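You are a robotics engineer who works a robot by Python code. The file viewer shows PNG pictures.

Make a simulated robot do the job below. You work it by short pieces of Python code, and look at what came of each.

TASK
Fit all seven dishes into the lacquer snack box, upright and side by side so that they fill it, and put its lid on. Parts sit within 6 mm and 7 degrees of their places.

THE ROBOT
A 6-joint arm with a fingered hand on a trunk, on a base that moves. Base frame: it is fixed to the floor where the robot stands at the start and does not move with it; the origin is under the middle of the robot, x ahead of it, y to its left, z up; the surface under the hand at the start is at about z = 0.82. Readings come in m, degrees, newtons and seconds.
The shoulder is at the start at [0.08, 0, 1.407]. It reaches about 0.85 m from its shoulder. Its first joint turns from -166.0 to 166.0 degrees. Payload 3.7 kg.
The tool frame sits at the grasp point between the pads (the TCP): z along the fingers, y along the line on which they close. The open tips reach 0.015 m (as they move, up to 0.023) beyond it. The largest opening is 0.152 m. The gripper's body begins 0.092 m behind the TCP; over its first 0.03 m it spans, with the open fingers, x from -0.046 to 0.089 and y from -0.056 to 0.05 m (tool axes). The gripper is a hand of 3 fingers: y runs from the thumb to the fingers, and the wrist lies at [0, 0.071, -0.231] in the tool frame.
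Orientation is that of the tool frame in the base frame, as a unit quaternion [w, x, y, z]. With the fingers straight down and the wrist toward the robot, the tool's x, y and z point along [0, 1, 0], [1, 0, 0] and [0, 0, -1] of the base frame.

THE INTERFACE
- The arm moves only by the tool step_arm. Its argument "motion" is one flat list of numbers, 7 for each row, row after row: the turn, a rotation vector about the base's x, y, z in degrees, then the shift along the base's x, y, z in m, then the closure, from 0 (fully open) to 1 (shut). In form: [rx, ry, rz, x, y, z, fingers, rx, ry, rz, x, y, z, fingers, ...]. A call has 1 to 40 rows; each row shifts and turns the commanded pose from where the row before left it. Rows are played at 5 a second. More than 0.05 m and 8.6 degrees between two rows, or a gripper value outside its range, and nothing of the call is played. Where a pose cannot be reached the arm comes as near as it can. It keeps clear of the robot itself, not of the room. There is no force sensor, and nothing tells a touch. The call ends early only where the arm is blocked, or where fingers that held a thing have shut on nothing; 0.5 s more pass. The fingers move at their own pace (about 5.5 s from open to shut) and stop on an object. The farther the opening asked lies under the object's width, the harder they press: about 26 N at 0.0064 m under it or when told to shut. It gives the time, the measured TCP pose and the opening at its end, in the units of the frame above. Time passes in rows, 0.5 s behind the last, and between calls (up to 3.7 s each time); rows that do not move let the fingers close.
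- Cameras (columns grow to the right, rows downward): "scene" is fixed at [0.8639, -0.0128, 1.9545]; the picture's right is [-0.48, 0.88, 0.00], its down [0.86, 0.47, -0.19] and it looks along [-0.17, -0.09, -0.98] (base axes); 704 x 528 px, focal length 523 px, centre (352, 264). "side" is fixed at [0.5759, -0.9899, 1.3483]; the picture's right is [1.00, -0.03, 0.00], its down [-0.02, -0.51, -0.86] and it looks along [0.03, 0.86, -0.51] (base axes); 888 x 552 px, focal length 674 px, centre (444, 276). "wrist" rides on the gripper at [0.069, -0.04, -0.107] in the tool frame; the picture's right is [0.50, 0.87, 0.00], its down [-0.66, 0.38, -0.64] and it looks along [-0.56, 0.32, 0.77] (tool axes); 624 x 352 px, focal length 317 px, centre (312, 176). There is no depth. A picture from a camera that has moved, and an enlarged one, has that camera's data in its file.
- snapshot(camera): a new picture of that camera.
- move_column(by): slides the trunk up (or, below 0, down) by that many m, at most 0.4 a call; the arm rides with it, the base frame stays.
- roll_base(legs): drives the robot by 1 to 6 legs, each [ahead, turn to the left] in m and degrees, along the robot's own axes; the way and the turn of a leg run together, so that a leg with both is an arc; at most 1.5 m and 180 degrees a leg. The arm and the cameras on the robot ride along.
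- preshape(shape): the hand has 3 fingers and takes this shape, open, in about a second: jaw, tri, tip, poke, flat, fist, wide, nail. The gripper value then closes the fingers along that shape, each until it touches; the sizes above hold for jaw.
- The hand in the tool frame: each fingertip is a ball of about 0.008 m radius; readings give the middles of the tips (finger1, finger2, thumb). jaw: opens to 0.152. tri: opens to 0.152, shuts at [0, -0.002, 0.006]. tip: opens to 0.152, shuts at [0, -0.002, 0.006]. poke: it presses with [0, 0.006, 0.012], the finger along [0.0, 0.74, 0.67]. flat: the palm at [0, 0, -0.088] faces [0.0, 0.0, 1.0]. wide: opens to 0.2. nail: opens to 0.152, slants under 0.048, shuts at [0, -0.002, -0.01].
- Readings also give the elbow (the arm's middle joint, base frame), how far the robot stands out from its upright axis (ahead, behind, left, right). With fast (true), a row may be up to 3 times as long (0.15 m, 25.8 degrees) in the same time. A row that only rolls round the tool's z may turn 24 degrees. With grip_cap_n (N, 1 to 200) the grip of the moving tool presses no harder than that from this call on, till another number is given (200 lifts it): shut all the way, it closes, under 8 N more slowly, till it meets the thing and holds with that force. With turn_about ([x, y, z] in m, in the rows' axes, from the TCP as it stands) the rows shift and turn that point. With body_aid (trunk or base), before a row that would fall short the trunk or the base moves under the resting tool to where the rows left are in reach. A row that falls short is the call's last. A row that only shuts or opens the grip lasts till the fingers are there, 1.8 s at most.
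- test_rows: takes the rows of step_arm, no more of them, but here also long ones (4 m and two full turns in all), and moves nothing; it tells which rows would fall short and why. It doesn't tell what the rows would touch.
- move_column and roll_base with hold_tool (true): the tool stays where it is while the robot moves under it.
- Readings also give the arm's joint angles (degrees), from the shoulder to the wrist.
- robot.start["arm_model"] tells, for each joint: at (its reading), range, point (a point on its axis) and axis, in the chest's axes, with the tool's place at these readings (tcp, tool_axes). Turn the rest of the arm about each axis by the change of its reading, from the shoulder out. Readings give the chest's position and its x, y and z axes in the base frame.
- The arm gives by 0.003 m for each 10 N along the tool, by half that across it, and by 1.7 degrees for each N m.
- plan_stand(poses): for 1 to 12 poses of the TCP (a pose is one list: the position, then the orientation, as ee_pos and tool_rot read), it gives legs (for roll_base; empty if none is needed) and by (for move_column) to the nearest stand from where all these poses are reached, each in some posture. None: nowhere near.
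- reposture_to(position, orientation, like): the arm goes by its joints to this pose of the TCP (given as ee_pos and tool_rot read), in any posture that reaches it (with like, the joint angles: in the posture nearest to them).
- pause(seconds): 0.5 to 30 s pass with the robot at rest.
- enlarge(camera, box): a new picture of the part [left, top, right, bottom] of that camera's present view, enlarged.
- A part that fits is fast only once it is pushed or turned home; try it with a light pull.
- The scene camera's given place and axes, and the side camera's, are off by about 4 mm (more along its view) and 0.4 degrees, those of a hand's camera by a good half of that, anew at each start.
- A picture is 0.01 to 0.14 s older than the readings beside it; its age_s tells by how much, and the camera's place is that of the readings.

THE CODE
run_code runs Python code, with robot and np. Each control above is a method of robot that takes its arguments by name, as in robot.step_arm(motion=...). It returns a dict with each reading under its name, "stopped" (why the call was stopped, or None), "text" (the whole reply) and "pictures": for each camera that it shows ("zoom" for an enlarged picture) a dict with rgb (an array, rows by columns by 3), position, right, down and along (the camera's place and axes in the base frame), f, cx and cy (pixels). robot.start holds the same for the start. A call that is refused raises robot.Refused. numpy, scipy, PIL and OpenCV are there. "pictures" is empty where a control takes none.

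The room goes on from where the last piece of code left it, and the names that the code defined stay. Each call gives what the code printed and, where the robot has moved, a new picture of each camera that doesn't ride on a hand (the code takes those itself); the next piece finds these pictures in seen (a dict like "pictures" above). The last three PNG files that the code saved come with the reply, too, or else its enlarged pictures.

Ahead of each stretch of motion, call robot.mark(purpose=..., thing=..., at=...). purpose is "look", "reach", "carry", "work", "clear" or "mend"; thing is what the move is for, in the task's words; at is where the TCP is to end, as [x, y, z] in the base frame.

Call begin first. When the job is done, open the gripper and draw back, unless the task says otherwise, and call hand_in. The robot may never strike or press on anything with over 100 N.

Request:
begin()

```text
The code runs in /workdir/runs/start0.
clock: 0.0
ee_pos: [0.3437, -0.4058, 0.9219]
tool_rot: [0.001, 0.707, 0.707, 0.0]
finger_gap: 0.1523
shape: jaw
fingertips: [[0.0729, 0.0425, 0.0062], [-0.0732, 0.0415, 0.006], [0.0006, -0.0835, 0.0057]]
joint angles: [50.4, 44.2, 0.0, 46.1, -33.0, -114.5, -57.8]
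elbow: [0.2476, -0.2032, 1.187]
trunk travel left (down, up): [-0.767, 0.073]
robot x, y, heading: [-0.0011, -0.0004, -0.2]
stands out: [0.476, 0.268, 0.304, 0.49]
chest position: [0.0004, -0.001, 1.4074]
chest axes: [[1.0, 0.0, 0.0], [0.0, 1.0, 0.0001], [0.0, -0.0001, 1.0]]
at 0 s; pictures: scene, side
```

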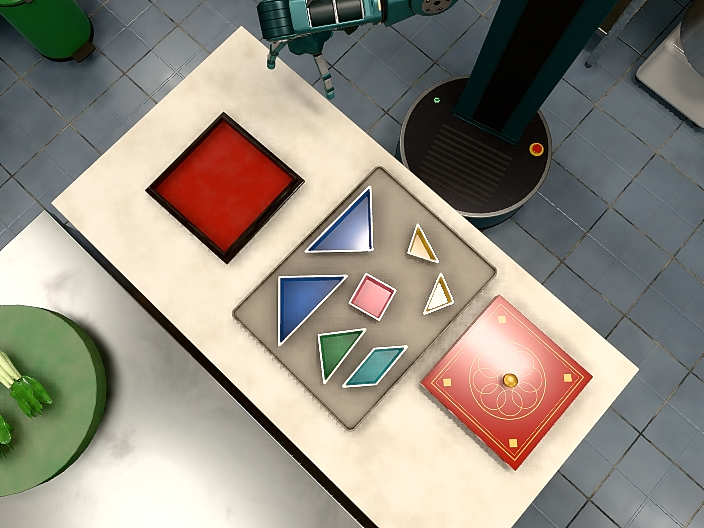

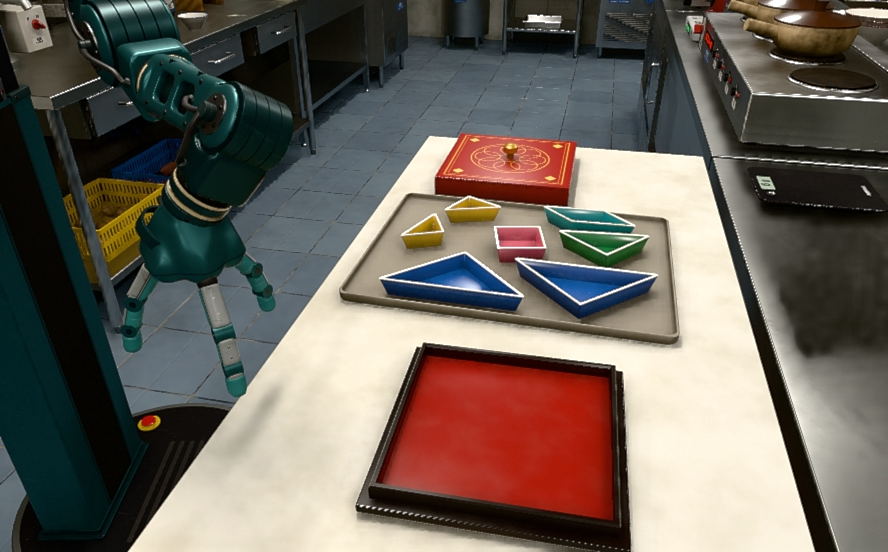

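```python
import numpy as np, json
from PIL import Image
s=robot.start
print([k for k in s])
print(s['arm_model'])
for k,v in s['pictures'].items():
    print(k,{a:b for a,b in v.items() if a!='rgb'})
z1=robot.enlarge(camera='scene',box=[135,100,315,275])
z2=robot.enlarge(camera='scene',box=[260,170,470,400])
z3=robot.enlarge(camera='scene',box=[410,285,605,480])
for i,z in enumerate([z1,z2,z3]):
    p=z['pictures']['zoom']; print(p['rgb'].shape,{a:b for a,b in p.items() if a!='rgb'})
    Image.fromarray(p['rgb']).save(f'z{i}.png')
print(z1['text'])
```

```text
['stopped', 'text', 'clock', 'ee_pos', 'tool_rot', 'finger_gap', 'shape', 'fingertips', 'joint angles', 'elbow', 'trunk travel left (down, up)', 'robot x, y, heading', 'stands out', 'chest position', 'chest axes', 'pictures', 'arm_model']
{'at': [50.38, 44.23, 0.0, 46.12, -32.96, -114.48, -57.83], 'range': [[-164.0, 164.0], [-66.0, 124.0], [0.0, 0.0], [2.0, 147.0], [-164.0, 164.0], [-115.0, 55.0], [-172.0, 172.0]], 'point': [[0.08, 0.0002, 0.0983], [0.08, 0.0002, 0.0001], [0.1255, -0.0548, -0.0733], [0.2478, -0.2026, -0.22], [0.3013, -0.2673, -0.2545], [0.4148, -0.4043, -0.2534], [0.3698, -0.4044, -0.3071]], 'axis': [[0.0, -0.0001, -1.0], [-0.7703, -0.6376, 0.0001], [0.0, 0.0, 0.0], [-0.7703, -0.6376, 0.0001], [0.6376, -0.7703, 0.0062], [-0.6485, -0.5324, 0.5441], [-0.6427, -0.0001, -0.7661]], 'slides': [False, False, False, False, False, False, False], 'tcp': [0.3441, -0.4044, -0.484], 'tool_axes': [[0.0, 1.0, -0.0002], [1.0, 0.0, 0.0001], [0.0001, -0.0002, -1.0]]}
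scene {'position': array([ 0.8639, -0.0128,  1.9545]), 'right': array([-0.4767,  0.879 ,  0.    ]), 'down': array([ 0.8625,  0.4678, -0.193 ]), 'along': array([-0.1697, -0.092 , -0.9812]), 'f': 522.6, 'cx': 352.0, 'cy': 264.0, 'age_s': 0.1}
wrist {'position': array([ 0.3048, -0.3335,  1.0277]), 'right': array([ 0.8661,  0.4999, -0.0011]), 'down': array([ 0.3831, -0.6622,  0.6439]), 'along': array([ 0.3212, -0.5582, -0.765 ]), 'f': 316.7, 'cx': 312.0, 'cy': 176.0, 'age_s': 0.093}
side {'position': array([ 0.5759, -0.9899,  1.3483]), 'right': array([ 0.9996, -0.0296,  0.    ]), 'down': array([-0.0151, -0.511 , -0.8595]), 'along': array([ 0.0254,  0.8591, -0.5112]), 'f': 673.5, 'cx': 444.0, 'cy': 276.0, 'age_s': 0.084}
(528, 704, 3) {'position': array([ 0.8639, -0.0128,  1.9545]), 'right': array([-0.4767,  0.879 ,  0.    ]), 'down': array([ 0.8625,  0.4678, -0.193 ]), 'along': array([-0.1697, -0.092 , -0.9812]), 'f': 1576.8, 'cx': 735.2, 'cy': 494.8, 'age_s': 0.1}
(528, 704, 3) {'position': array([ 0.8639, -0.0128,  1.9545]), 'right': array([-0.4767,  0.879 ,  0.    ]), 'down': array([ 0.8625,  0.4678, -0.193 ]), 'along': array([-0.1697, -0.092 , -0.9812]), 'f': 1199.7, 'cx': 322.2, 'cy': 215.8, 'age_s': 0.1}
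(528, 704, 3) {'position': array([ 0.8639, -0.0128,  1.9545]), 'right': array([-0.4767,  0.879 ,  0.    ]), 'down': array([ 0.8625,  0.4678, -0.193 ]), 'along': array([-0.1697, -0.092 , -0.9812]), 'f': 1415.0, 'cx': -69.0, 'cy': -56.9, 'age_s': 0.1}
3.02 times; it has an f, cx and cy of its own
at 0 s; pictures: z0.png, z1.png, z2.png
```

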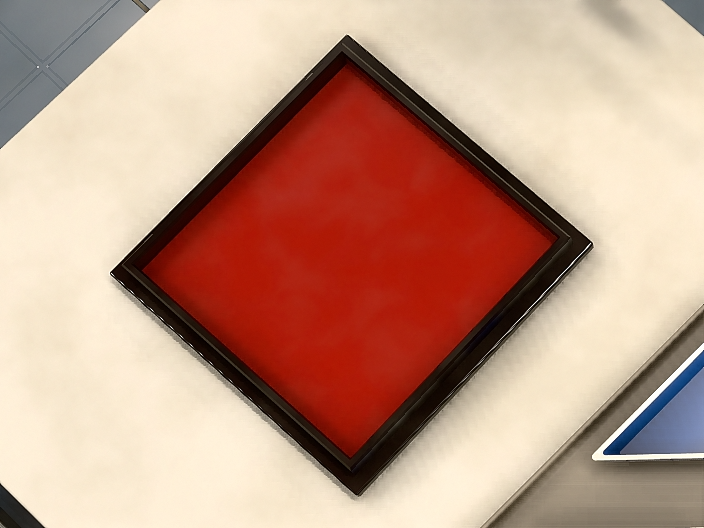

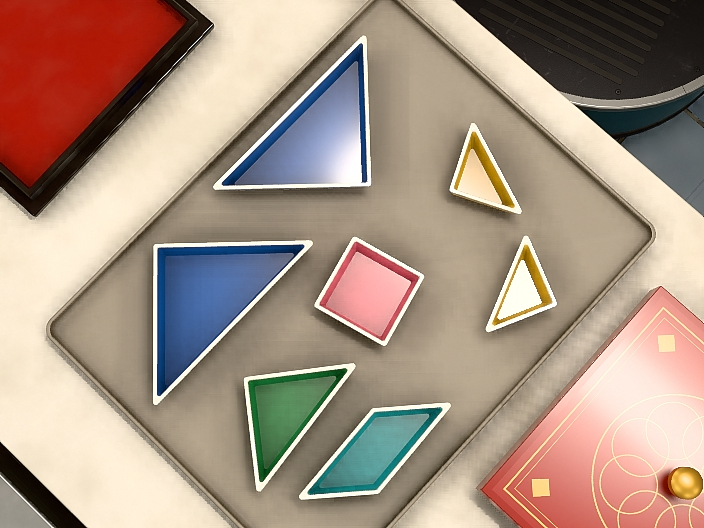

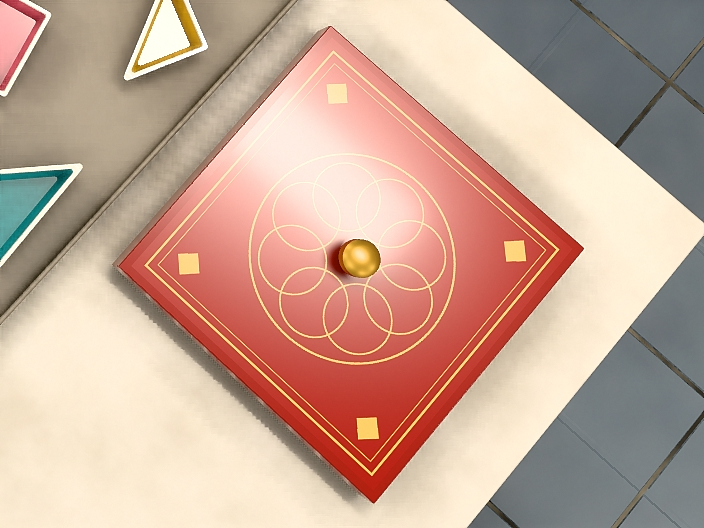

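```python
def zoom(cam,box,name=None):
    p=robot.enlarge(camera=cam,box=box)['pictures']['zoom']
    if name: Image.fromarray(p['rgb']).save(name)
    return p
sA=zoom('side',[340,330,650,552],'z0.png')
sB=zoom('side',[370,180,670,330],'z1.png')
sC=zoom('side',[425,120,590,220],'z2.png')
for p in (sA,sB,sC): print(p['rgb'].shape,p['f'],p['cx'],p['cy'])
```

```text
(552, 888, 3) 1674.6 317.2 -134.3
(552, 888, 3) 1993.5 219.0 338.2
(552, 888, 3) 3624.6 102.3 846.5
at 0 s; pictures: z0.png, z1.png, z2.png
```

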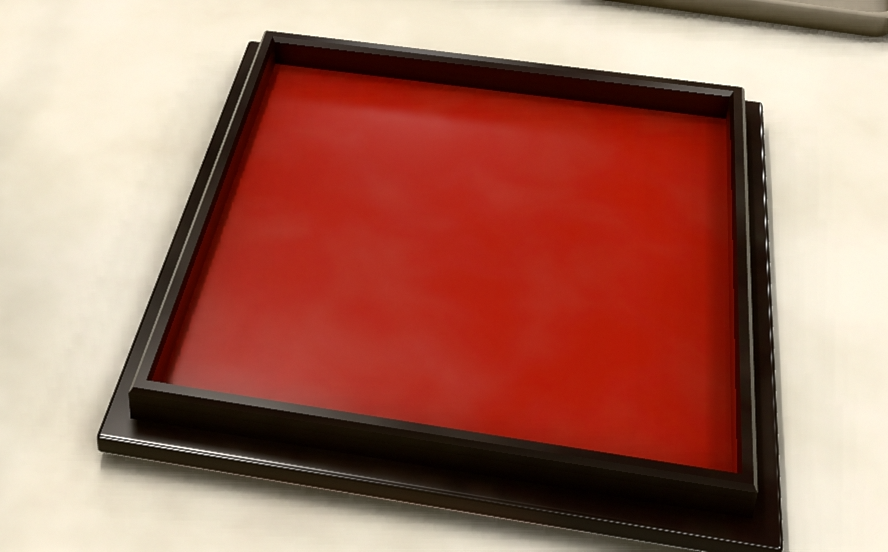

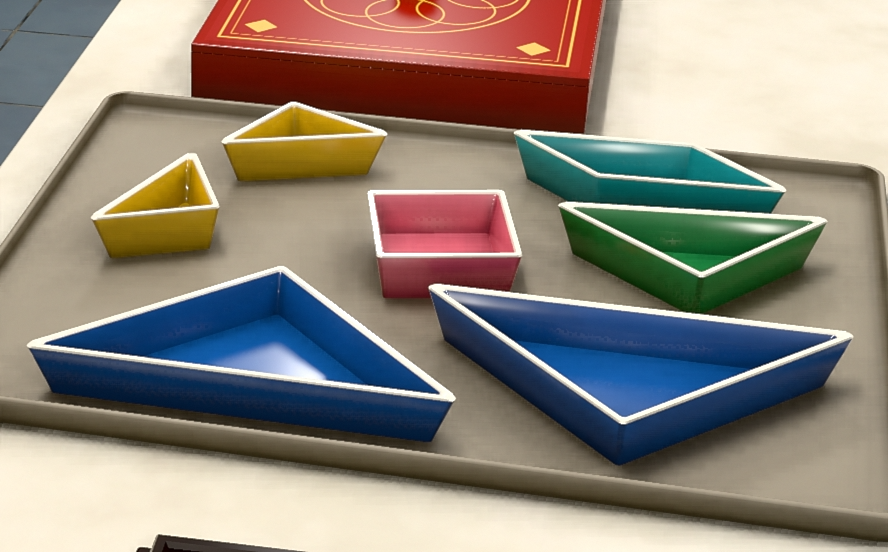

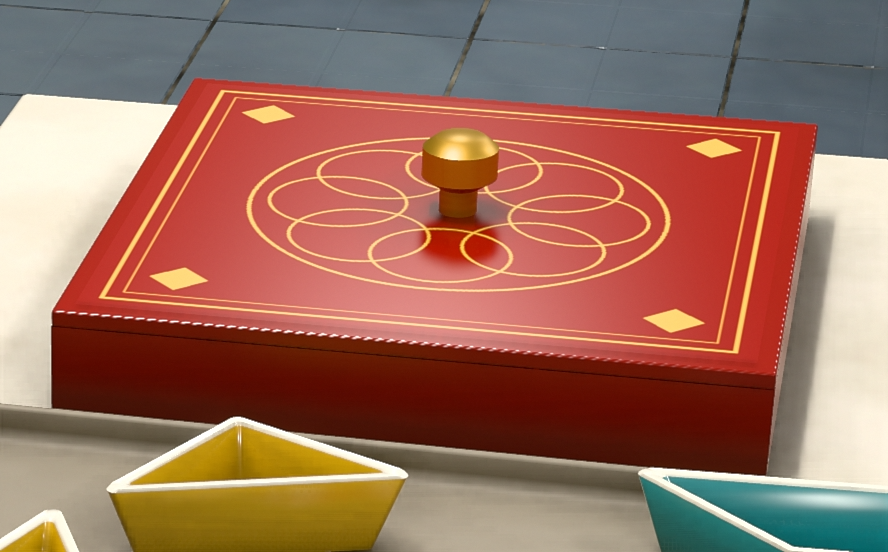

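```python
import cv2
from scipy.spatial.transform import Rotation as Rot
from scipy.optimize import least_squares
def proj(p,X):
    X=np.atleast_2d(np.array(X,float))-p['position']
    z=X@p['along']
    return np.stack([p['cx']+p['f']*(X@p['right'])/z,p['cy']+p['f']*(X@p['down'])/z],1)
def ray(p,uv):
    uv=np.atleast_2d(np.array(uv,float))
    return p['along'][None]+((uv[:,0]-p['cx'])/p['f'])[:,None]*p['right']+((uv[:,1]-p['cy'])/p['f'])[:,None]*p['down']
def bp(p,uv,z):
    d=ray(p,uv); t=(z-p['position'][2])/d[:,2]
    return p['position']+d*t[:,None]
def tri(obs):
    A=np.zeros((3,3));b=np.zeros(3)
    L=[]
    for p,uv in obs:
        d=ray(p,uv)[0];d/=np.linalg.norm(d);M=np.eye(3)-np.outer(d,d);A+=M;b+=M@p['position'];L.append((M,p['position']))
    X=np.linalg.solve(A,b)
    return X,[np.linalg.norm(M@(X-c)) for M,c in L]
def mosaic(cam,box,k=6):
    base=robot.start['pictures'][cam]; H,W=base['rgb'].shape[:2]
    tw,th=W/k,H/k
    x0,y0,x1,y1=box
    out=np.zeros((int((y1-y0)*k),int((x1-x0)*k),3),np.uint8)
    P={a:base[a] for a in ('position','right','down','along')}
    P['f']=base['f']*k;P['cx']=(base['cx']-x0)*k;P['cy']=(base['cy']-y0)*k
    tw=int(tw);th=int(th)
    for y in range(y0,y1,th-4):
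        for x in range(x0,x1,tw-4):
            xx=min(x-1,W-tw);yy=min(y-1,H-th)
            p=zoom(cam,[xx,yy,xx+tw,yy+th])
            sc=P['f']/p['f']
            M=np.array([[sc,0,P['cx']-sc*p['cx']+0.5*sc-0.5],[0,sc,P['cy']-sc*p['cy']+0.5*sc-0.5]])
            w=cv2.warpAffine(p['rgb'],M,(out.shape[1],out.shape[0]))
            m=cv2.warpAffine(np.full(p['rgb'].shape[:2],255,np.uint8),M,(out.shape[1],out.shape[0]))
            m=cv2.erode(m,np.ones((5,5),np.uint8))==255
            out[m]=w[m]
    P['rgb']=out
    return P
S0=mosaic('scene',[135,100,605,480]); D0=mosaic('side',[330,120,690,552])
Image.fromarray(S0['rgb']).save('S0.png');Image.fromarray(D0['rgb']).save('D0.png')
Image.fromarray(robot.start['pictures']['wrist']['rgb']).save('w.png')
print(S0['rgb'].shape,D0['rgb'].shape)
zs=z2['pictures']['zoom']
for n,a,b in [('B1a',(365,37),(27,346)),('B1b',(370,187),(283,266)),('B1c',(213,188),(456,399)),('B2a',(313,241),(429,286)),('B2b',(153,243),(623,423)),('B2c',(155,405),(854,335)),('sq',(355,237),(377,257)),('sq',(425,276),(368,191)),('sq',(385,347),(503,190)),('sq',(314,306),(521,256)),('par',(450,404),(513,131)),('par',(299,498),(787,189)),('y1',(473,123),(91,218)),('y2',(557,305),(293,101))]:
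    X,r=tri([(zs,a),(sB,b)]);print(n,X.round(4),np.round(r,4))
```

```text
(2280, 2820, 3) (2592, 2160, 3)
B1a [ 0.5041 -0.1635  0.8552] [0.0039 0.0039]
B1b [ 0.632  -0.09    0.8565] [0.0035 0.0035]
B1c [ 0.7036 -0.2193  0.8563] [0.0042 0.0042]
B2a [ 0.7036 -0.1128  0.8564] [0.0046 0.0046]
B2b [ 0.7757 -0.2427  0.8569] [0.0043 0.0043]
B2c [ 0.9037 -0.1672  0.8557] [0.0045 0.0045]
sq [ 0.681  -0.0802  0.8557] [0.004 0.004]
sq [ 0.6829 -0.0061  0.8571] [0.0043 0.0043]
sq [ 0.7578 -0.008   0.8572] [0.0038 0.0038]
sq [ 0.7557 -0.083   0.8564] [0.0039 0.0039]
par [0.7752 0.0677 0.8576] [0.0038 0.0038]
par [ 0.9134 -0.0131  0.8577] [0.0044 0.0044]
y1 [ 0.5315 -0.0333  0.8569] [0.004 0.004]
y2 [0.6491 0.1128 0.8587] [0.0041 0.0041]
at 0 s; pictures: w.png
```

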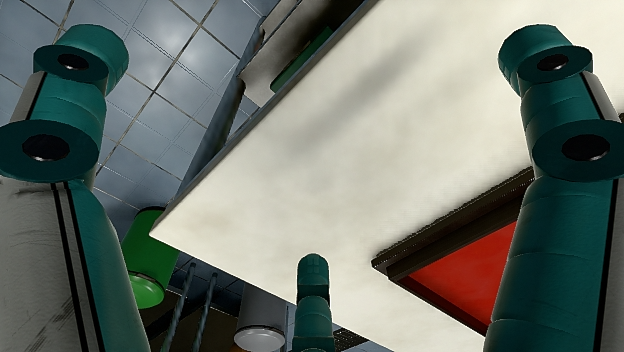

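```python
def Rq(q): return Rot.from_quat([q[1],q[2],q[3],q[0]]).as_matrix()
def tipsW(r): return np.array(r['ee_pos'])+np.array(r['fingertips'])@Rq(r['tool_rot']).T
def draw(p,pts,name=None,rad=None,img=None,col=(255,0,0),poly=False):
    im=(p['rgb'] if img is None else img).copy()
    uv=proj(p,pts)-0.5
    if poly: cv2.polylines(im,[np.round(uv*16).astype(np.int32)],True,col,1,cv2.LINE_AA,4)
    else:
      for X,u in zip(np.atleast_2d(pts),uv):
        r=3 if rad is None else rad*p['f']/((X-p['position'])@p['along'])
        cv2.circle(im,tuple(np.round(u*16).astype(int).tolist()),int(r*16),col,1,cv2.LINE_AA,4)
    if name: Image.fromarray(im).save(name)
    return im
hS=zoom('scene',[240,20,357,108]);hD=zoom('side',[90,230,310,405]);hW=robot.start['pictures']['wrist']
T=tipsW(s)
draw(hS,T,'z0.png',0.008);draw(hD,T,'z1.png',0.008);draw(hW,T,'z2.png',0.008)
print(T)
```

```text
[[ 0.3862088  -0.3329088   0.91565701]
 [ 0.38520837 -0.47900837  0.91606225]
 [ 0.26020815 -0.40520815  0.91608106]]
at 0 s; pictures: z0.png, z1.png, z2.png
```

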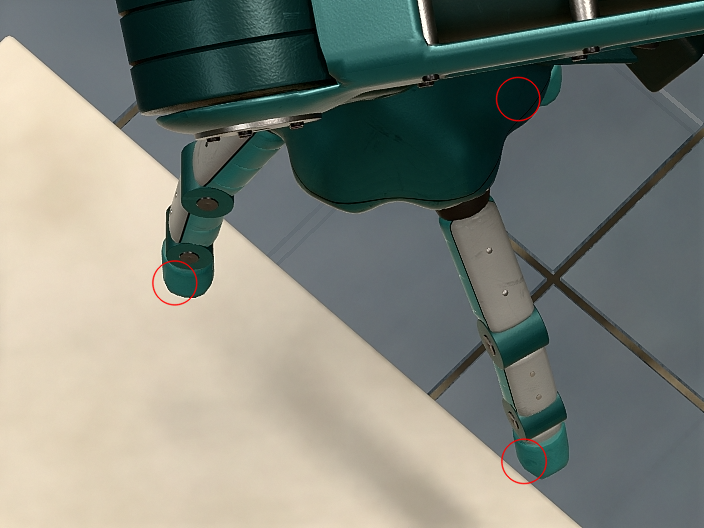

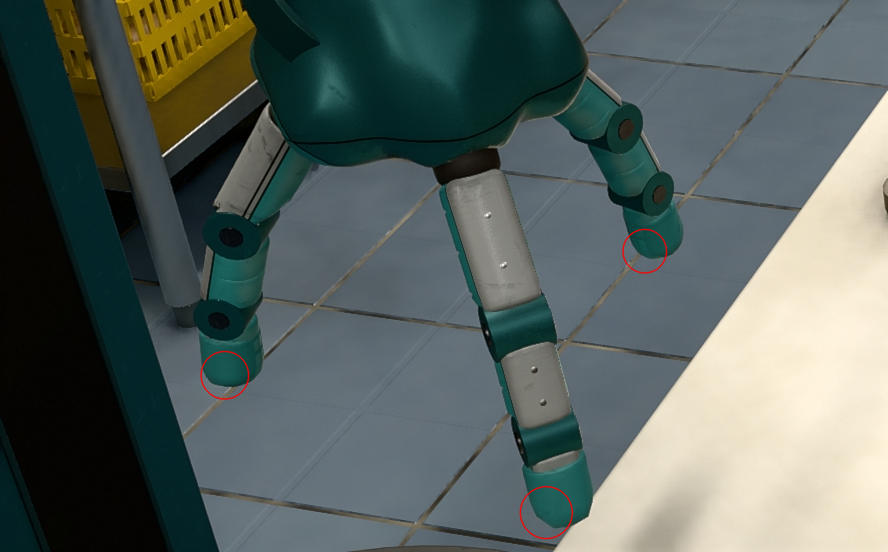

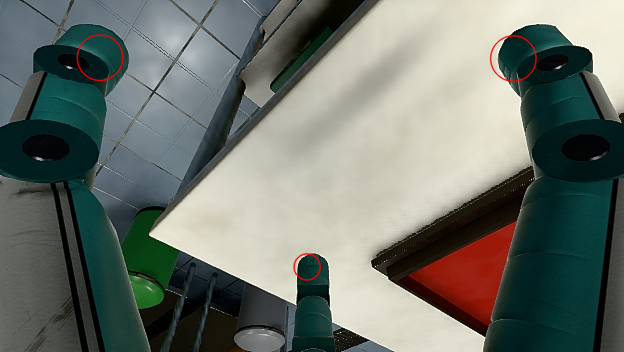

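```python
def crop(p,Xc,hw,hh=None,sc=1,name=None):
    hh=hh or hw
    u=proj(p,Xc)[0];x0=int(u[0]-hw);y0=int(u[1]-hh)
    q={a:p[a] for a in ('position','right','down','along')}
    M=np.array([[sc,0,-x0*sc+0.5*sc-0.5],[0,sc,-y0*sc+0.5*sc-0.5]],float)
    q['rgb']=cv2.warpAffine(p['rgb'],M,(int(2*hw*sc),int(2*hh*sc)),flags=cv2.INTER_CUBIC)
    q['f']=p['f']*sc;q['cx']=(p['cx']-x0)*sc;q['cy']=(p['cy']-y0)*sc
    if name: Image.fromarray(q['rgb']).save(name)
    return q
def gam(im,g=0.55): return (255*(im/255.)**g).astype(np.uint8)
a=crop(S0,[0.66,-0.02,0.856],330,250,1.5,'z0.png')
b=crop(D0,[0.66,-0.02,0.846],480,250,1.3,'z1.png')
Image.fromarray(gam(D0['rgb'][1250:,100:1900])).save('z2.png')
```

```text
at 0 s; pictures: z0.png, z1.png, z2.png
```

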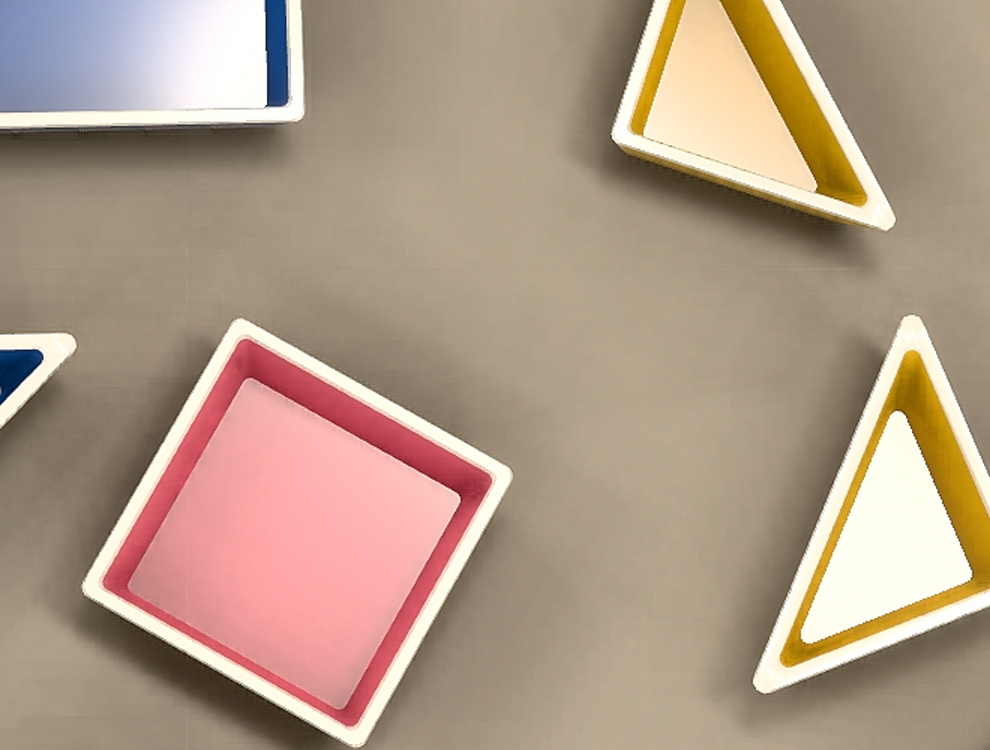

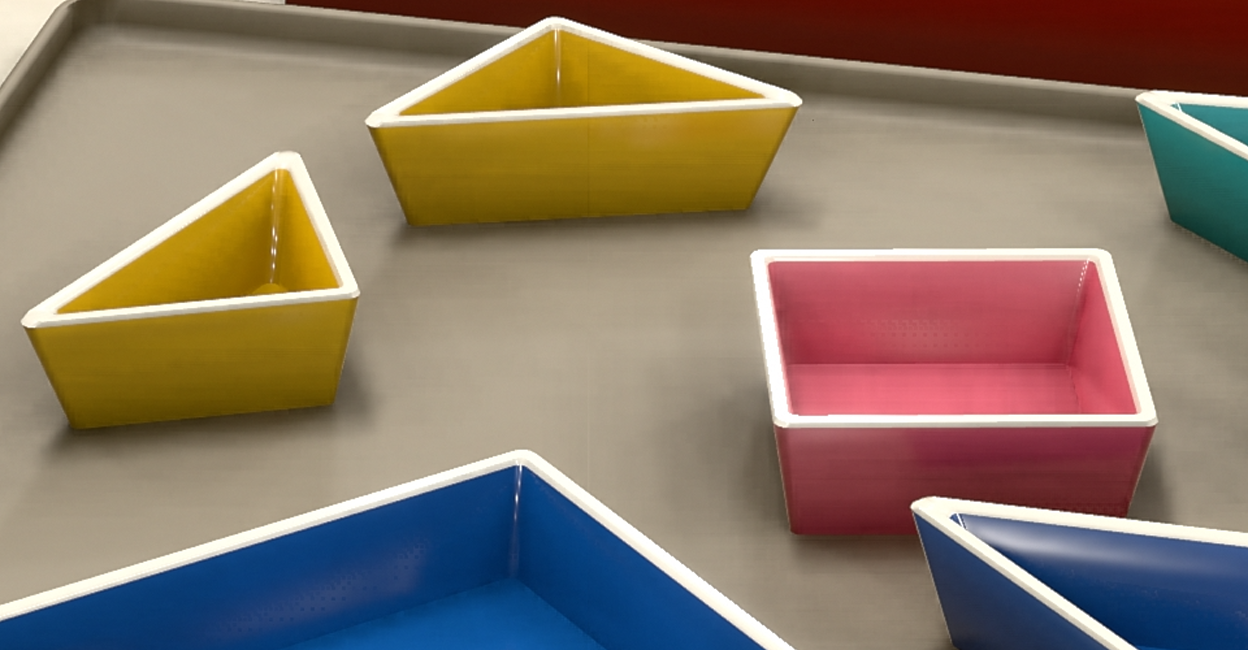

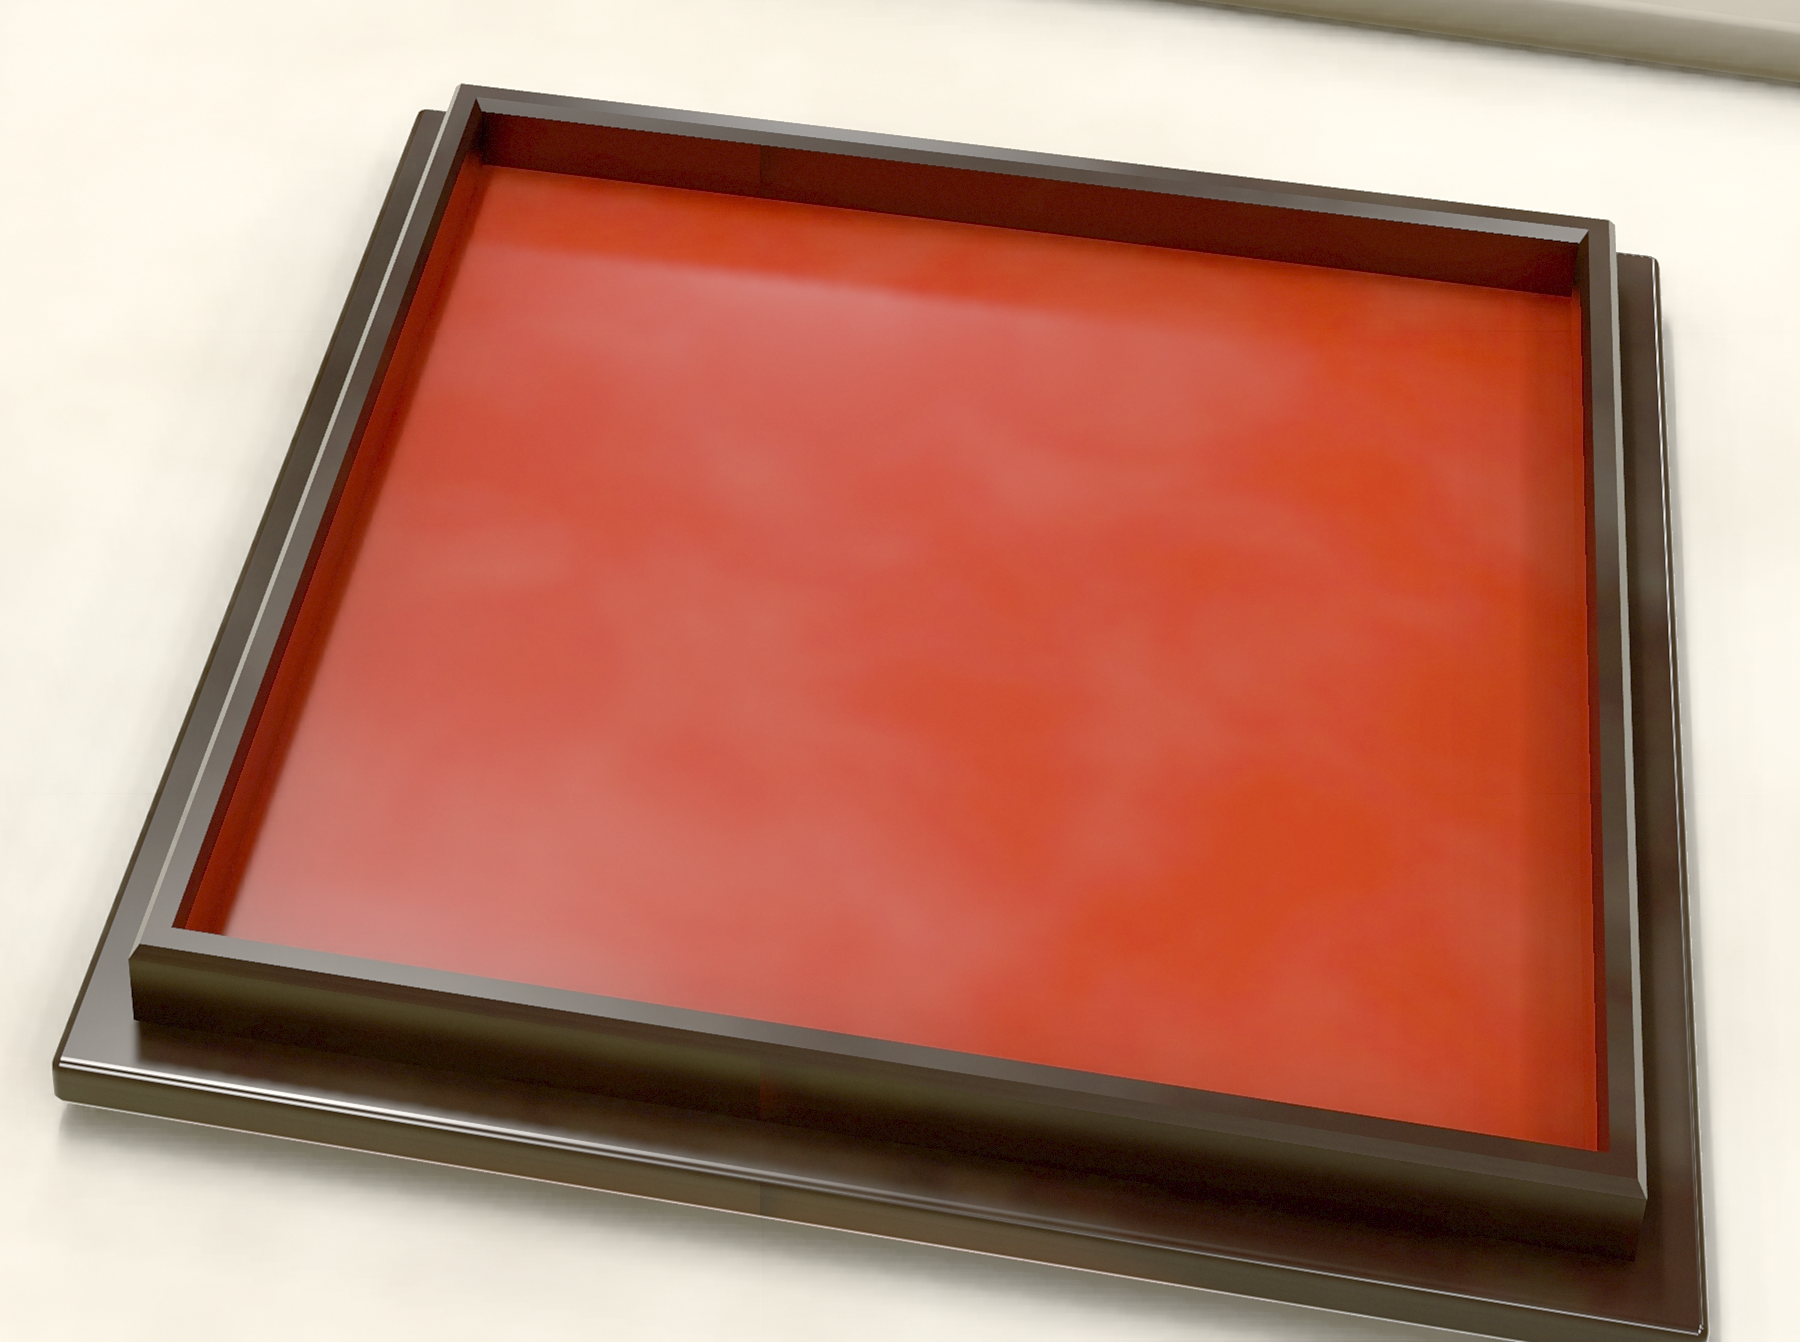

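```python
from scipy.ndimage import map_coordinates, gaussian_filter1d
def inset(P,d):
    P=np.array(P,float);n=len(P);out=[]
    for i in range(n):
        e0=P[i]-P[i-1];e1=P[(i+1)%n]-P[i];e0/=np.linalg.norm(e0);e1/=np.linalg.norm(e1)
        n0=np.array([-e0[1],e0[0]]);n1=np.array([-e1[1],e1[0]])
        out.append(P[i]+d*(n0+n1)/(1+n0@n1))
    return np.array(out)
# unit shapes (tangram side 1), ccw, edge 0 along +x from vertex 0 to 1, origin at the middle of edge 0
U={'L':[(-.5,0),(.5,0),(0,.5)],'M':[(-2**.5/4,0),(2**.5/4,0),(0,2**.5/4)],'S':[(-.25,0),(.25,0),(0,.25)],
   'Q':[(-2**.5/8,0),(2**.5/8,0),(2**.5/8,2**.5/4),(-2**.5/8,2**.5/4)],'P+':[(-.25,0),(.25,0),(.5,.25),(0,.25)],'P-':[(-.25,0),(.25,0),(0,.25),(-.5,.25)]}
U={k:np.array(v,float) for k,v in U.items()}
def R2(t): return np.array([[np.cos(t),-np.sin(t)],[np.sin(t),np.cos(t)]])
cor={'B1':[(365,37),(370,187),(213,188)],'B2':[(313,241),(153,243),(155,405)],'sq':[(355,237),(425,276),(385,347),(314,306)],
'y1':[(473,123),(522,213),(449,192)],'y2':[(526,236),(557,305),(487,331)],'gr':[(243,377),(356,364),(259,491)],'pa':[(371,407),(450,404),(380,494),(299,498)]}
kind={'B1':'L','B2':'L','sq':'Q','y1':'S','y2':'S','gr':'M','pa':None}
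pose0={}
for n,c in cor.items():
    P=bp(zs,c,0.856)[:,:2]
    if np.cross(P[1]-P[0],P[2]-P[1])<0:P=P[::-1]
    L=np.linalg.norm(np.roll(P,-1,0)-P,axis=1);i=np.argmax(L);P=np.roll(P,-i,0)
    e=P[1]-P[0];th=np.arctan2(e[1],e[0]);o=(P[0]+P[1])/2
    loc=(P-o)@R2(th)
    if n=='pa': kind[n]='P+' if loc[2:,0].mean()>0 else 'P-'
    pose0[n]=np.array([*(o-R2(th)@[0,0.002]),th]);print(n,kind[n],pose0[n][:2].round(4),np.degrees(th).round(1),np.roll(L,-i).round(4))
def rim(n,ps,z,a=None,d=None):
    a=A if a is None else a; d=DI if d is None else d
    P=inset(U[kind[n]]*a,d)@R2(ps[2]).T+ps[:2]
    return np.c_[P,np.full(len(P),z)]
def bandpts(p,P3,search=0.004,nper=None,wmin=0.0015,wmax=0.0065,margin=0.009,thr=25):
    # centre of the white band along each edge: list of (edge,uv,width in m)
    if 'wh' not in p: p['wh']=p['rgb'].astype(np.float32).min(2)
    I=p['wh'];out=[];H,W=I.shape
    for i in range(len(P3)):
        a,b=P3[i],P3[(i+1)%len(P3)];L=np.linalg.norm(b-a)
        for t in np.arange(margin,L-margin,0.003)/L:
            X=a+t*(b-a);dep=(X-p['position'])@p['along']
            if dep<0.03: continue
            ppm=p['f']/dep
            u=proj(p,X)[0];e=proj(p,X+(b-a)*0.01)[0]-u;e/=np.linalg.norm(e);nn=np.array([-e[1],e[0]])
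            R=(search+0.004)*ppm;ss=np.arange(-R,R,0.25)
            if u[0]<R or u[1]<R or u[0]>W-R or u[1]>H-R: continue
            pr=np.mean([map_coordinates(I,[u[1]-.5+ss*nn[1]+k*e[1],u[0]-.5+ss*nn[0]+k*e[0]],order=1) for k in (-2,-1,0,1,2)],0)
            g=gaussian_filter1d(pr,3,order=1)*4
            up=[j for j in range(1,len(g)-1) if g[j]>thr/4 and g[j]>=g[j-1] and g[j]>g[j+1]]
            dn=[j for j in range(1,len(g)-1) if g[j]<-thr/4 and g[j]<=g[j-1] and g[j]<g[j+1]]
            best=None
            for j in up:
                for k in dn:
                    w=(ss[k]-ss[j])/ppm
                    if wmin<w<wmax and abs(ss[k]+ss[j])/2<search*ppm:
                        sc=min(g[j],-g[k])+0.3*(g[j]-g[k])
                        if best is None or sc>best[0]:best=(sc,(ss[j]+ss[k])/2,w,pr[j:k].mean())
            if best and best[3]>110: out.append((i,u+best[1]*nn,best[2]))
    return out
def lineres(p,P3,ei,uv):
    # distance (m, at the line's depth) of image points from the projected edges
    a=P3[ei]-p['position'];b=P3[(ei+1)%len(P3)]-p['position']
    nrm=np.cross(a,b);nrm/=np.linalg.norm(nrm,axis=1)[:,None]
    d=ray(p,uv);d/=np.linalg.norm(d,axis=1)[:,None]
    return (nrm*d).sum(1)*np.linalg.norm((a+b)/2,axis=1)
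A=0.222;DI=0.004
def fit1(p,n,ps,z,searches=(0.005,0.002,0.0015)):
    for se in searches:
        o=bandpts(p,rim(n,ps,z),se);ei=np.array([x[0] for x in o]);uv=np.array([x[1] for x in o])
        r=least_squares(lambda v:lineres(p,rim(n,v,z),ei,uv)*1e3,ps,loss='cauchy',f_scale=0.4,x_scale=[1,1,20]);ps=r.x
    return ps,ei,uv,r.fun,np.array([x[2] for x in o])
OB=[]
for n in cor:
    ps,ei,uv,res,w=fit1(S0,n,pose0[n],0.856);pose0[n]=ps;OB.append(('scene',S0,n,ei,uv))
    ps2,ei,uv,res2,w2=fit1(D0,n,ps+[0.008,0,0],0.856);ps3,ei3,uv3,res3,w3=fit1(D0,n,ps-[0.008,0,0],0.856)
    if (abs(res3)<.5).sum()>(abs(res2)<.5).sum(): ps2,ei,uv,res2,w2=ps3,ei3,uv3,res3,w3
    OB.append(('side',D0,n,ei,uv))
    print(n,ps.round(4),len(res),res.std().round(2),np.median(w).round(4),'|',(ps2-ps).round(4),len(res2),res2.std().round(2),np.median(w2).round(4))
```

```text
B1 L [ 0.5993 -0.1927] -15.5 [0.2066 0.1472 0.1477]
B2 L [ 0.7997 -0.1368] 165.0 [0.2076 0.1486 0.1489]
sq Q [ 0.7163 -0.0042] 178.6 [0.0755 0.0742 0.0748 0.075 ]
y1 S [0.5532 0.0081] -124.9 [0.0973 0.0711 0.0706]
y2 S [0.6486 0.0621] 4.9 [0.0965 0.0693 0.0697]
gr M [ 0.8509 -0.0326] 170.8 [0.1426 0.1035 0.1023]
pa P- [ 0.8582 -0.0043] -10.5 [0.1031 0.0724 0.1021 0.0716]
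B1 [ 0.5989 -0.1929 -0.2666] 84 0.07 0.0037 | [ 0.0051 -0.0039  0.0002] 100 0.11 0.0027
B2 [ 0.8023 -0.1354  2.8769] 104 0.03 0.0038 | [ 0.0089 -0.0027 -0.0008] 126 0.59 0.0027
Traceback (most recent call last):
  File "code6", line 72, in <module>
    ps2,ei,uv,res2,w2=fit1(D0,n,ps+[0.008,0,0],0.856);ps3,ei3,uv3,res3,w3=fit1(D0,n,ps-[0.008,0,0],0.856)
                                                                          ~~~~^^^^^^^^^^^^^^^^^^^^^^^^^^^
  File "code6", line 67, in fit1
    r=least_squares(lambda v:lineres(p,rim(n,v,z),ei,uv)*1e3,ps,loss='cauchy',f_scale=0.4,x_scale=[1,1,20]);ps=r.x
  File "code6", line 67, in <lambda>
    r=least_squares(lambda v:lineres(p,rim(n,v,z),ei,uv)*1e3,ps,loss='cauchy',f_scale=0.4,x_scale=[1,1,20]);ps=r.x
                             ~~~~~~~^^^^^^^^^^^^^^^^^^^^
  File "code6", line 59, in lineres
    a=P3[ei]-p['position'];b=P3[(ei+1)%len(P3)]-p['position']
      ~~^^^^
IndexError: arrays used as indices must be of integer (or boolean) type
at 0 s; pictures: none, as the robot has not moved
```

```python
OB=[]
for n in cor:
    ps,ei,uv,res,w=fit1(S0,n,pose0[n],0.856);pose0[n]=ps;OB.append(('scene',S0,n,ei,uv))
    ps2,ei,uv,res2,w2=fit1(D0,n,ps+[0.0075,-0.003,0],0.856)
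    OB.append(('side',D0,n,ei,uv))
    print(n,ps.round(4),len(res),res.std().round(2),np.median(w).round(4),'|',(ps2-ps).round(4),len(res2),res2.std().round(2),np.median(w2).round(4))
def corr(p,e):
    # e: shift and turn in the camera's own axes
    q=dict(p);M=np.stack([p['right'],p['down'],p['along']],1);u_,_,v_=np.linalg.svd(M);M=u_@v_
    q['position']=p['position']+M@e[:3];M=M@Rot.from_rotvec(e[3:6]).as_matrix()
    q['right'],q['down'],q['along']=M.T
    if len(e)>6:q['f']=p['f']*(1+e[6])
    return q
names=list(cor)
def f(v,show=False):
    E={'scene':v[:6],'side':v[6:12]};a,d,z=v[12:15];r=[]
    for c,p,n,ei,uv in OB:
        k=15+3*names.index(n);x=lineres(corr(p,E[c]),rim(n,v[k:k+3],z,a,d),ei,uv)*1e3;r.append(x/0.3)
        if show:print(c,n,[np.median(x[ei==i]).round(2) for i in np.unique(ei)])
    sg=np.array([.003,.003,.006,.005,.005,.005])
    return np.concatenate(r+[v[:6]/sg,v[6:12]/sg])
v0=np.r_[np.zeros(12),A,DI,0.856,np.concatenate([pose0[n] for n in names])]
for it in range(2):
    r=least_squares(f,v0,loss='soft_l1',x_scale=0.001);v0=r.x
    E={'scene':v0[:6],'side':v0[6:12]};A,DI,ZR=v0[12:15]
    OB2=[]
    for c,p,n,ei,uv in OB:
        k=15+3*names.index(n);o=bandpts(corr(p,E[c]),rim(n,v0[k:k+3],ZR),0.0015)
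        OB2.append((c,p,n,np.array([x[0] for x in o]),np.array([x[1] for x in o])))
    OB=OB2
f(v0,True);print(v0[:15].round(4));print(v0[15:].reshape(-1,3).round(4))
```

```text
B1 [ 0.5989 -0.1929 -0.2667] 84 0.07 0.0037 | [ 0.0079 -0.0026 -0.0003] 143 0.49 0.0028
B2 [ 0.8023 -0.1354  2.8769] 104 0.03 0.0038 | [ 0.0089 -0.0027 -0.0008] 127 0.59 0.0027
sq [ 0.7167 -0.004   3.1197] 72 0.68 0.0037 | [ 0.0071 -0.0031 -0.0072] 71 0.53 0.0026
y1 [ 0.5541  0.0076 -2.184 ] 32 0.07 0.0035 | [ 0.0081 -0.0012 -0.0019] 53 0.62 0.003
y2 [0.6486 0.0624 0.0828] 32 0.02 0.0037 | [ 0.006  -0.0032  0.0027] 41 0.02 0.0024
gr [ 0.8539 -0.0314  2.9806] 67 0.03 0.0037 | [ 0.0062 -0.0036 -0.0004] 94 0.57 0.0027
pa [ 0.859 -0.004 -0.231] 73 0.43 0.0037 | [ 0.0076 -0.0009 -0.0113] 70 0.35 0.0025
scene B1 [np.float64(-0.01), np.float64(-0.06), np.float64(-0.03)]
side B1 [np.float64(0.01), np.float64(0.05), np.float64(0.03)]
scene B2 [np.float64(-0.02), np.float64(-0.02), np.float64(-0.03)]
side B2 [np.float64(0.11), np.float64(0.07), np.float64(0.06)]
scene sq [np.float64(-0.03), np.float64(-0.02), np.float64(-0.0), np.float64(-0.03)]
side sq [np.float64(0.08), np.float64(-0.17), np.float64(0.02), np.float64(-0.09)]
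scene y1 [np.float64(0.04), np.float64(0.0), np.float64(0.11)]
side y1 [np.float64(-0.03), np.float64(0.06), np.float64(-0.06)]
scene y2 [np.float64(0.01), np.float64(-0.03), np.float64(0.03)]
side y2 [np.float64(0.04), np.float64(0.1), np.float64(-0.01)]
scene gr [np.float64(-0.01), np.float64(-0.03), np.float64(-0.02)]
side gr [np.float64(0.1), np.float64(0.1), np.float64(0.07)]
scene pa [np.float64(-0.07), np.float64(-0.01), np.float64(-0.06), np.float64(-0.07)]
side pa [np.float64(0.07), np.float64(-0.01), np.float64(0.06), np.float64(0.12)]
[-2.000e-04 -1.000e-03  8.000e-04 -8.500e-03 -3.500e-03  2.200e-03
  7.000e-04 -4.000e-04  2.400e-03 -4.300e-03 -4.000e-04  8.000e-04
  2.203e-01  2.800e-03  8.500e-01]
[[ 0.6072 -0.1936 -0.2679]
 [ 0.8095 -0.1366  2.8743]
 [ 0.725  -0.0049  3.1173]
 [ 0.5617  0.0087 -2.1862]
 [ 0.6576  0.0618  0.0812]
 [ 0.8612 -0.0324  2.9789]
 [ 0.8707 -0.0037 -0.2152]]
at 0 s; pictures: none, as the robot has not moved
```

```python
np.set_printoptions(suppress=True,linewidth=160)
Sc=corr(S0,E['scene']);Dc=corr(D0,E['side'])
off=np.array([100,1250])+0.5
tops=bp(Dc,np.array([(477,98),(1588,229),(1609,1152),(172,927)])+off,0.842);print(tops)
ims=[];CR=[]
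for X in tops:
    q=crop(Sc,X,70,70,3.5);CR.append(q);ims.append(gam(q['rgb'],0.45))
Image.fromarray(np.vstack([np.hstack(ims[:2]),np.hstack(ims[2:])])).save('z0.png')
```

```text
[[ 0.57420442 -0.31222707  0.842     ]
 [ 0.79419154 -0.36215544  0.842     ]
 [ 0.74359492 -0.58238207  0.842     ]
 [ 0.52364876 -0.53191453  0.842     ]]
at 0 s; pictures: z0.png
```

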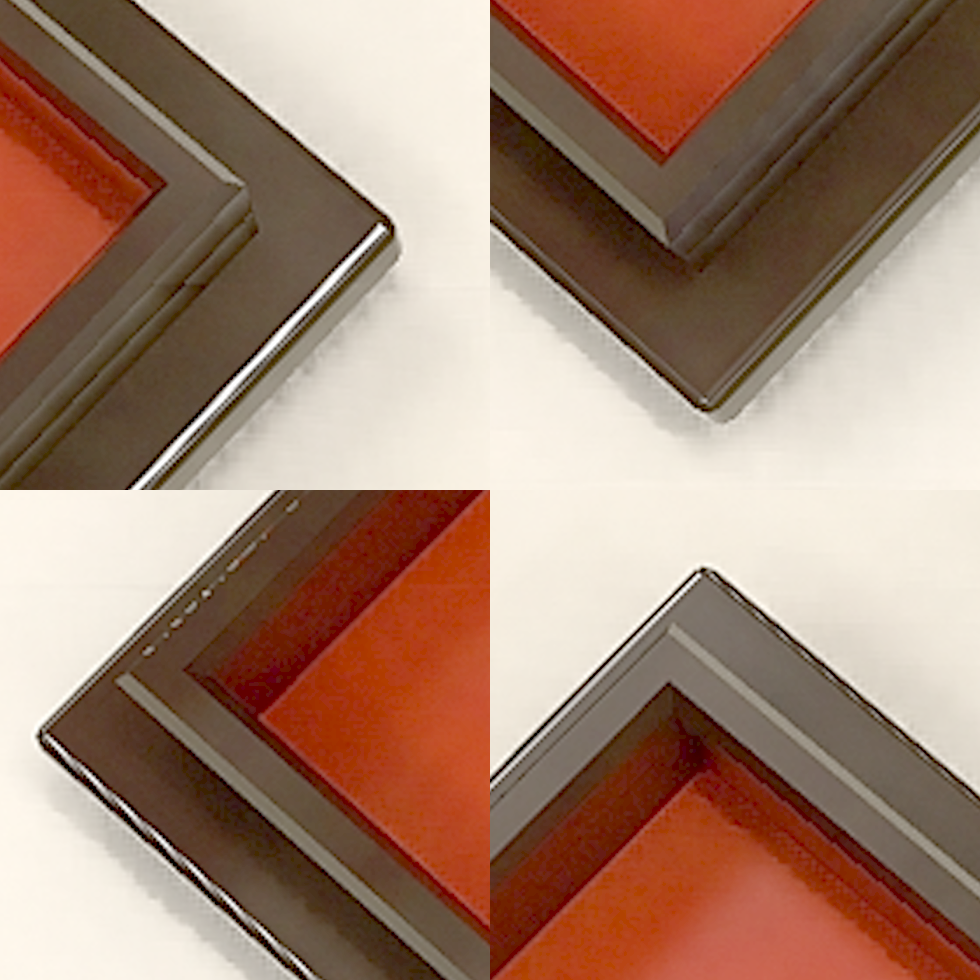

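```python
sg4=np.array([(-1,1),(1,1),(1,-1),(-1,-1)])
# box params: x,y,th, half: top inner, top outer, inner, outer ; z: top, chamfer inner, chamfer outer, floor, plate
def boxpt(b,typ,i):
    h,z={'ti':(b[3],b[7]),'to':(b[4],b[7]),'ci':(b[5],b[8]),'co':(b[6],b[9]),'fl':(b[5],b[10]),'pl':(b[6],b[11])}[typ]
    return np.r_[b[:2]+R2(b[2])@(sg4[i]*h),z]
BO=[('side',D0,t,i,np.array(u)+off) for t,i,u in [('to',0,(462,84)),('ti',0,(477,98)),('ci',0,(483,111)),('fl',0,(485,164)),('to',1,(1608,219)),('ti',1,(1588,229)),('ci',1,(1579,243)),('fl',1,(1571,296)),
('to',3,(139,944)),('ti',3,(172,927)),('co',3,(128,960)),('pl',3,(134,1019)),('to',2,(1638,1177)),('ti',2,(1609,1152)),('co',2,(1647,1198)),('pl',2,(1635,1260))]]
for t,i,u in [('ti',0,(168,183)),('ti',1,(665,168)),('ti',2,(184,670)),('ti',3,(669,682)),('fl',2,(259,717)),('co',0,(246,186)),('co',1,(671,248)),('co',2,(116,681)),('co',3,(673,622)),('pl',0,(259,229))]:
    BO.append(('scene',dict(CR[i],**{a:S0[a] for a in ('position','right','down','along')}),t,i,np.array(u)%490+0.5))
def ptres(p,X,uv): return (proj(p,X)[0]-uv)*((X-p['position'])@p['along'])/p['f']*1e3
def fb(v,show=False):
    E={'scene':v[:6],'side':v[6:12]};b=v[36:48];r=[]
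    for c,p,t,i,uv in BO:
        x=ptres(corr(p,E[c]),boxpt(b,t,i),uv);r.append(x/0.1)
        if show:print(c,t,i,x.round(2))
    return np.concatenate(r)
v0=np.r_[v0[:36],0.659,-0.447,-0.225,.1127,.117,.111,.119,.842,.839,.839,.826,.826]
r=least_squares(lambda v:np.r_[f(v),fb(v)],v0,loss='soft_l1',x_scale=0.001);v0=r.x
fb(v0,True);print(v0[:15].round(4));print(v0[15:36].reshape(-1,3).round(4));print(v0[36:].round(4))
E={'scene':v0[:6],'side':v0[6:12]};A,DI,ZR=v0[12:15];Sc=corr(S0,E['scene']);Dc=corr(D0,E['side'])
# dish foot from the side crop b
bc=corr(b,E['side'])
for n,uvs in [('sq',[(791,533)]),('y2',[(408,227),(751,208)]),('y1',[(70,429),(334,404)])]:
    ps=v0[15+3*names.index(n):][:3]
    def g(w):
        P=proj(bc,rim(n,ps,w[1],A,w[0]));return np.concatenate([P[np.argmin(np.linalg.norm(P-u,axis=1))]-u for u in uvs])
    rr=least_squares(g,[0.005,0.82]);print(n,rr.x.round(4),rr.fun.round(1))
zl=corr(z3['pictures']['zoom'],E['scene']);sl=corr(sC,E['side'])
LIDO=[((331,26),(52,311)),((584,248),(194,78)),((375,503),(818,125)),((120,266),(777,375)),((337,93),(178,278)),((515,251),(268,114)),((367,428),(714,148)),((188.5,263.5),(674,321)),((360,258),(460,152))]
for u1,u2 in LIDO:
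    X,rr=tri([(zl,np.array(u1)+.5),(sl,np.array(u2)+.5)]);print(X.round(4),np.round(rr,4))
```

```text
side to 0 [-0.06 -0.11]
side ti 0 [-0.09 -0.14]
side ci 0 [-0.19  0.06]
side fl 0 [-0.42 -0.09]
side to 1 [0.08 0.11]
side ti 1 [-0.05  0.14]
side ci 1 [-0.04 -0.07]
side fl 1 [-0.15  0.03]
side to 3 [ 0.26 -0.16]
side ti 3 [0.06 0.05]
side co 3 [ 0.09 -0.14]
side pl 3 [-0.06 -0.02]
side to 2 [-0.04  0.2 ]
side ti 2 [ 0.06 -0.01]
side co 2 [0.05 0.15]
side pl 2 [-0.   -0.02]
scene ti 0 [0.02 0.17]
scene ti 1 [-0.18 -0.09]
scene ti 2 [0.05 0.03]
scene ti 3 [-0.08 -0.11]
scene fl 2 [0.03 0.02]
scene co 0 [0.01 0.12]
scene co 1 [-0.1  -0.05]
scene co 2 [0.04 0.09]
scene co 3 [-0.12 -0.03]
scene pl 0 [0.03 0.22]
[-0.0005 -0.0012  0.0008 -0.0106 -0.0008  0.0014  0.0007 -0.0005  0.0046 -0.0045 -0.0004  0.0008  0.2203  0.0027  0.8481]
[[ 0.6073 -0.1904 -0.2676]
 [ 0.8099 -0.1334  2.8746]
 [ 0.7252 -0.0015  3.1176]
 [ 0.5617  0.0121 -2.186 ]
 [ 0.6577  0.0653  0.0815]
 [ 0.8617 -0.029   2.979 ]
 [ 0.8711 -0.0002 -0.2148]]
[ 0.658  -0.4515 -0.2252  0.1115  0.1156  0.1101  0.1172  0.8467  0.8444  0.8445  0.831   0.8308]
sq [0.0057 0.821 ] [0. 0.]
y2 [0.0067 0.8202] [-0.9 -0.8 -0.7  0.8]
y1 [0.0065 0.8204] [-1.7  0.3 -3.4 -0.2]
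[0.5937 0.1947 0.855 ] [0.0002 0.0002]
[0.6557 0.4365 0.8551] [0.0002 0.0002]
[0.898  0.375  0.8545] [0.0007 0.0007]
[0.8357 0.1327 0.8546] [0.0008 0.0008]
[0.6389 0.221  0.856 ] [0.0002 0.0002]
[0.6828 0.3911 0.8557] [0.0002 0.0002]
[0.8525 0.3471 0.8557] [0.0002 0.0002]
[0.8088 0.1775 0.8556] [0.0002 0.0002]
[0.7457 0.2837 0.8786] [0. 0.]
at 0 s; pictures: none, as the robot has not moved
```

```python
sc0=corr(robot.start['pictures']['scene'],E['scene'])
tc=bp(sc0,[(242,26),(639,369),(51,203)],0.818);print(tc)
e2=tc[1]-tc[0];e2/=np.linalg.norm(e2);e1=np.array([e2[1],-e2[0],0]);print(e1,tc@e1,tc@e2)
w1=zoom('wrist',[110,0,400,260],'z0.png');Image.fromarray(gam(w1['rgb'],.7)).resize((1248,704)).save('z0.png')
w2=zoom('scene',[380,50,580,240],'z1.png')
w3=zoom('side',[0,0,330,552],'z2.png')
print(robot.plan_stand(poses=[[0.66,-0.45,0.86,0,0.707,-0.707,0],[0.85,-0.03,0.85,0,0.707,-0.707,0]])['text'])
print(robot.plan_stand(poses=[[0.66,-0.45,0.86,0,1,0,0],[0.85,-0.03,0.85,0,1,0,0]])['text'])
```

```text
[[ 0.28988294 -0.62727077  0.818     ]
 [ 0.58735244  0.53070044  0.818     ]
 [ 0.87816334 -0.78085687  0.818     ]]
[ 0.96855232 -0.24880997  0.        ] [0.43683801 0.43683801 1.04483211] [-0.53541879  0.66015028 -0.53780495]
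legs: None
by: None
legs: None
by: None
at 0 s; pictures: scene, side, z0.png, z1.png, z2.png
```

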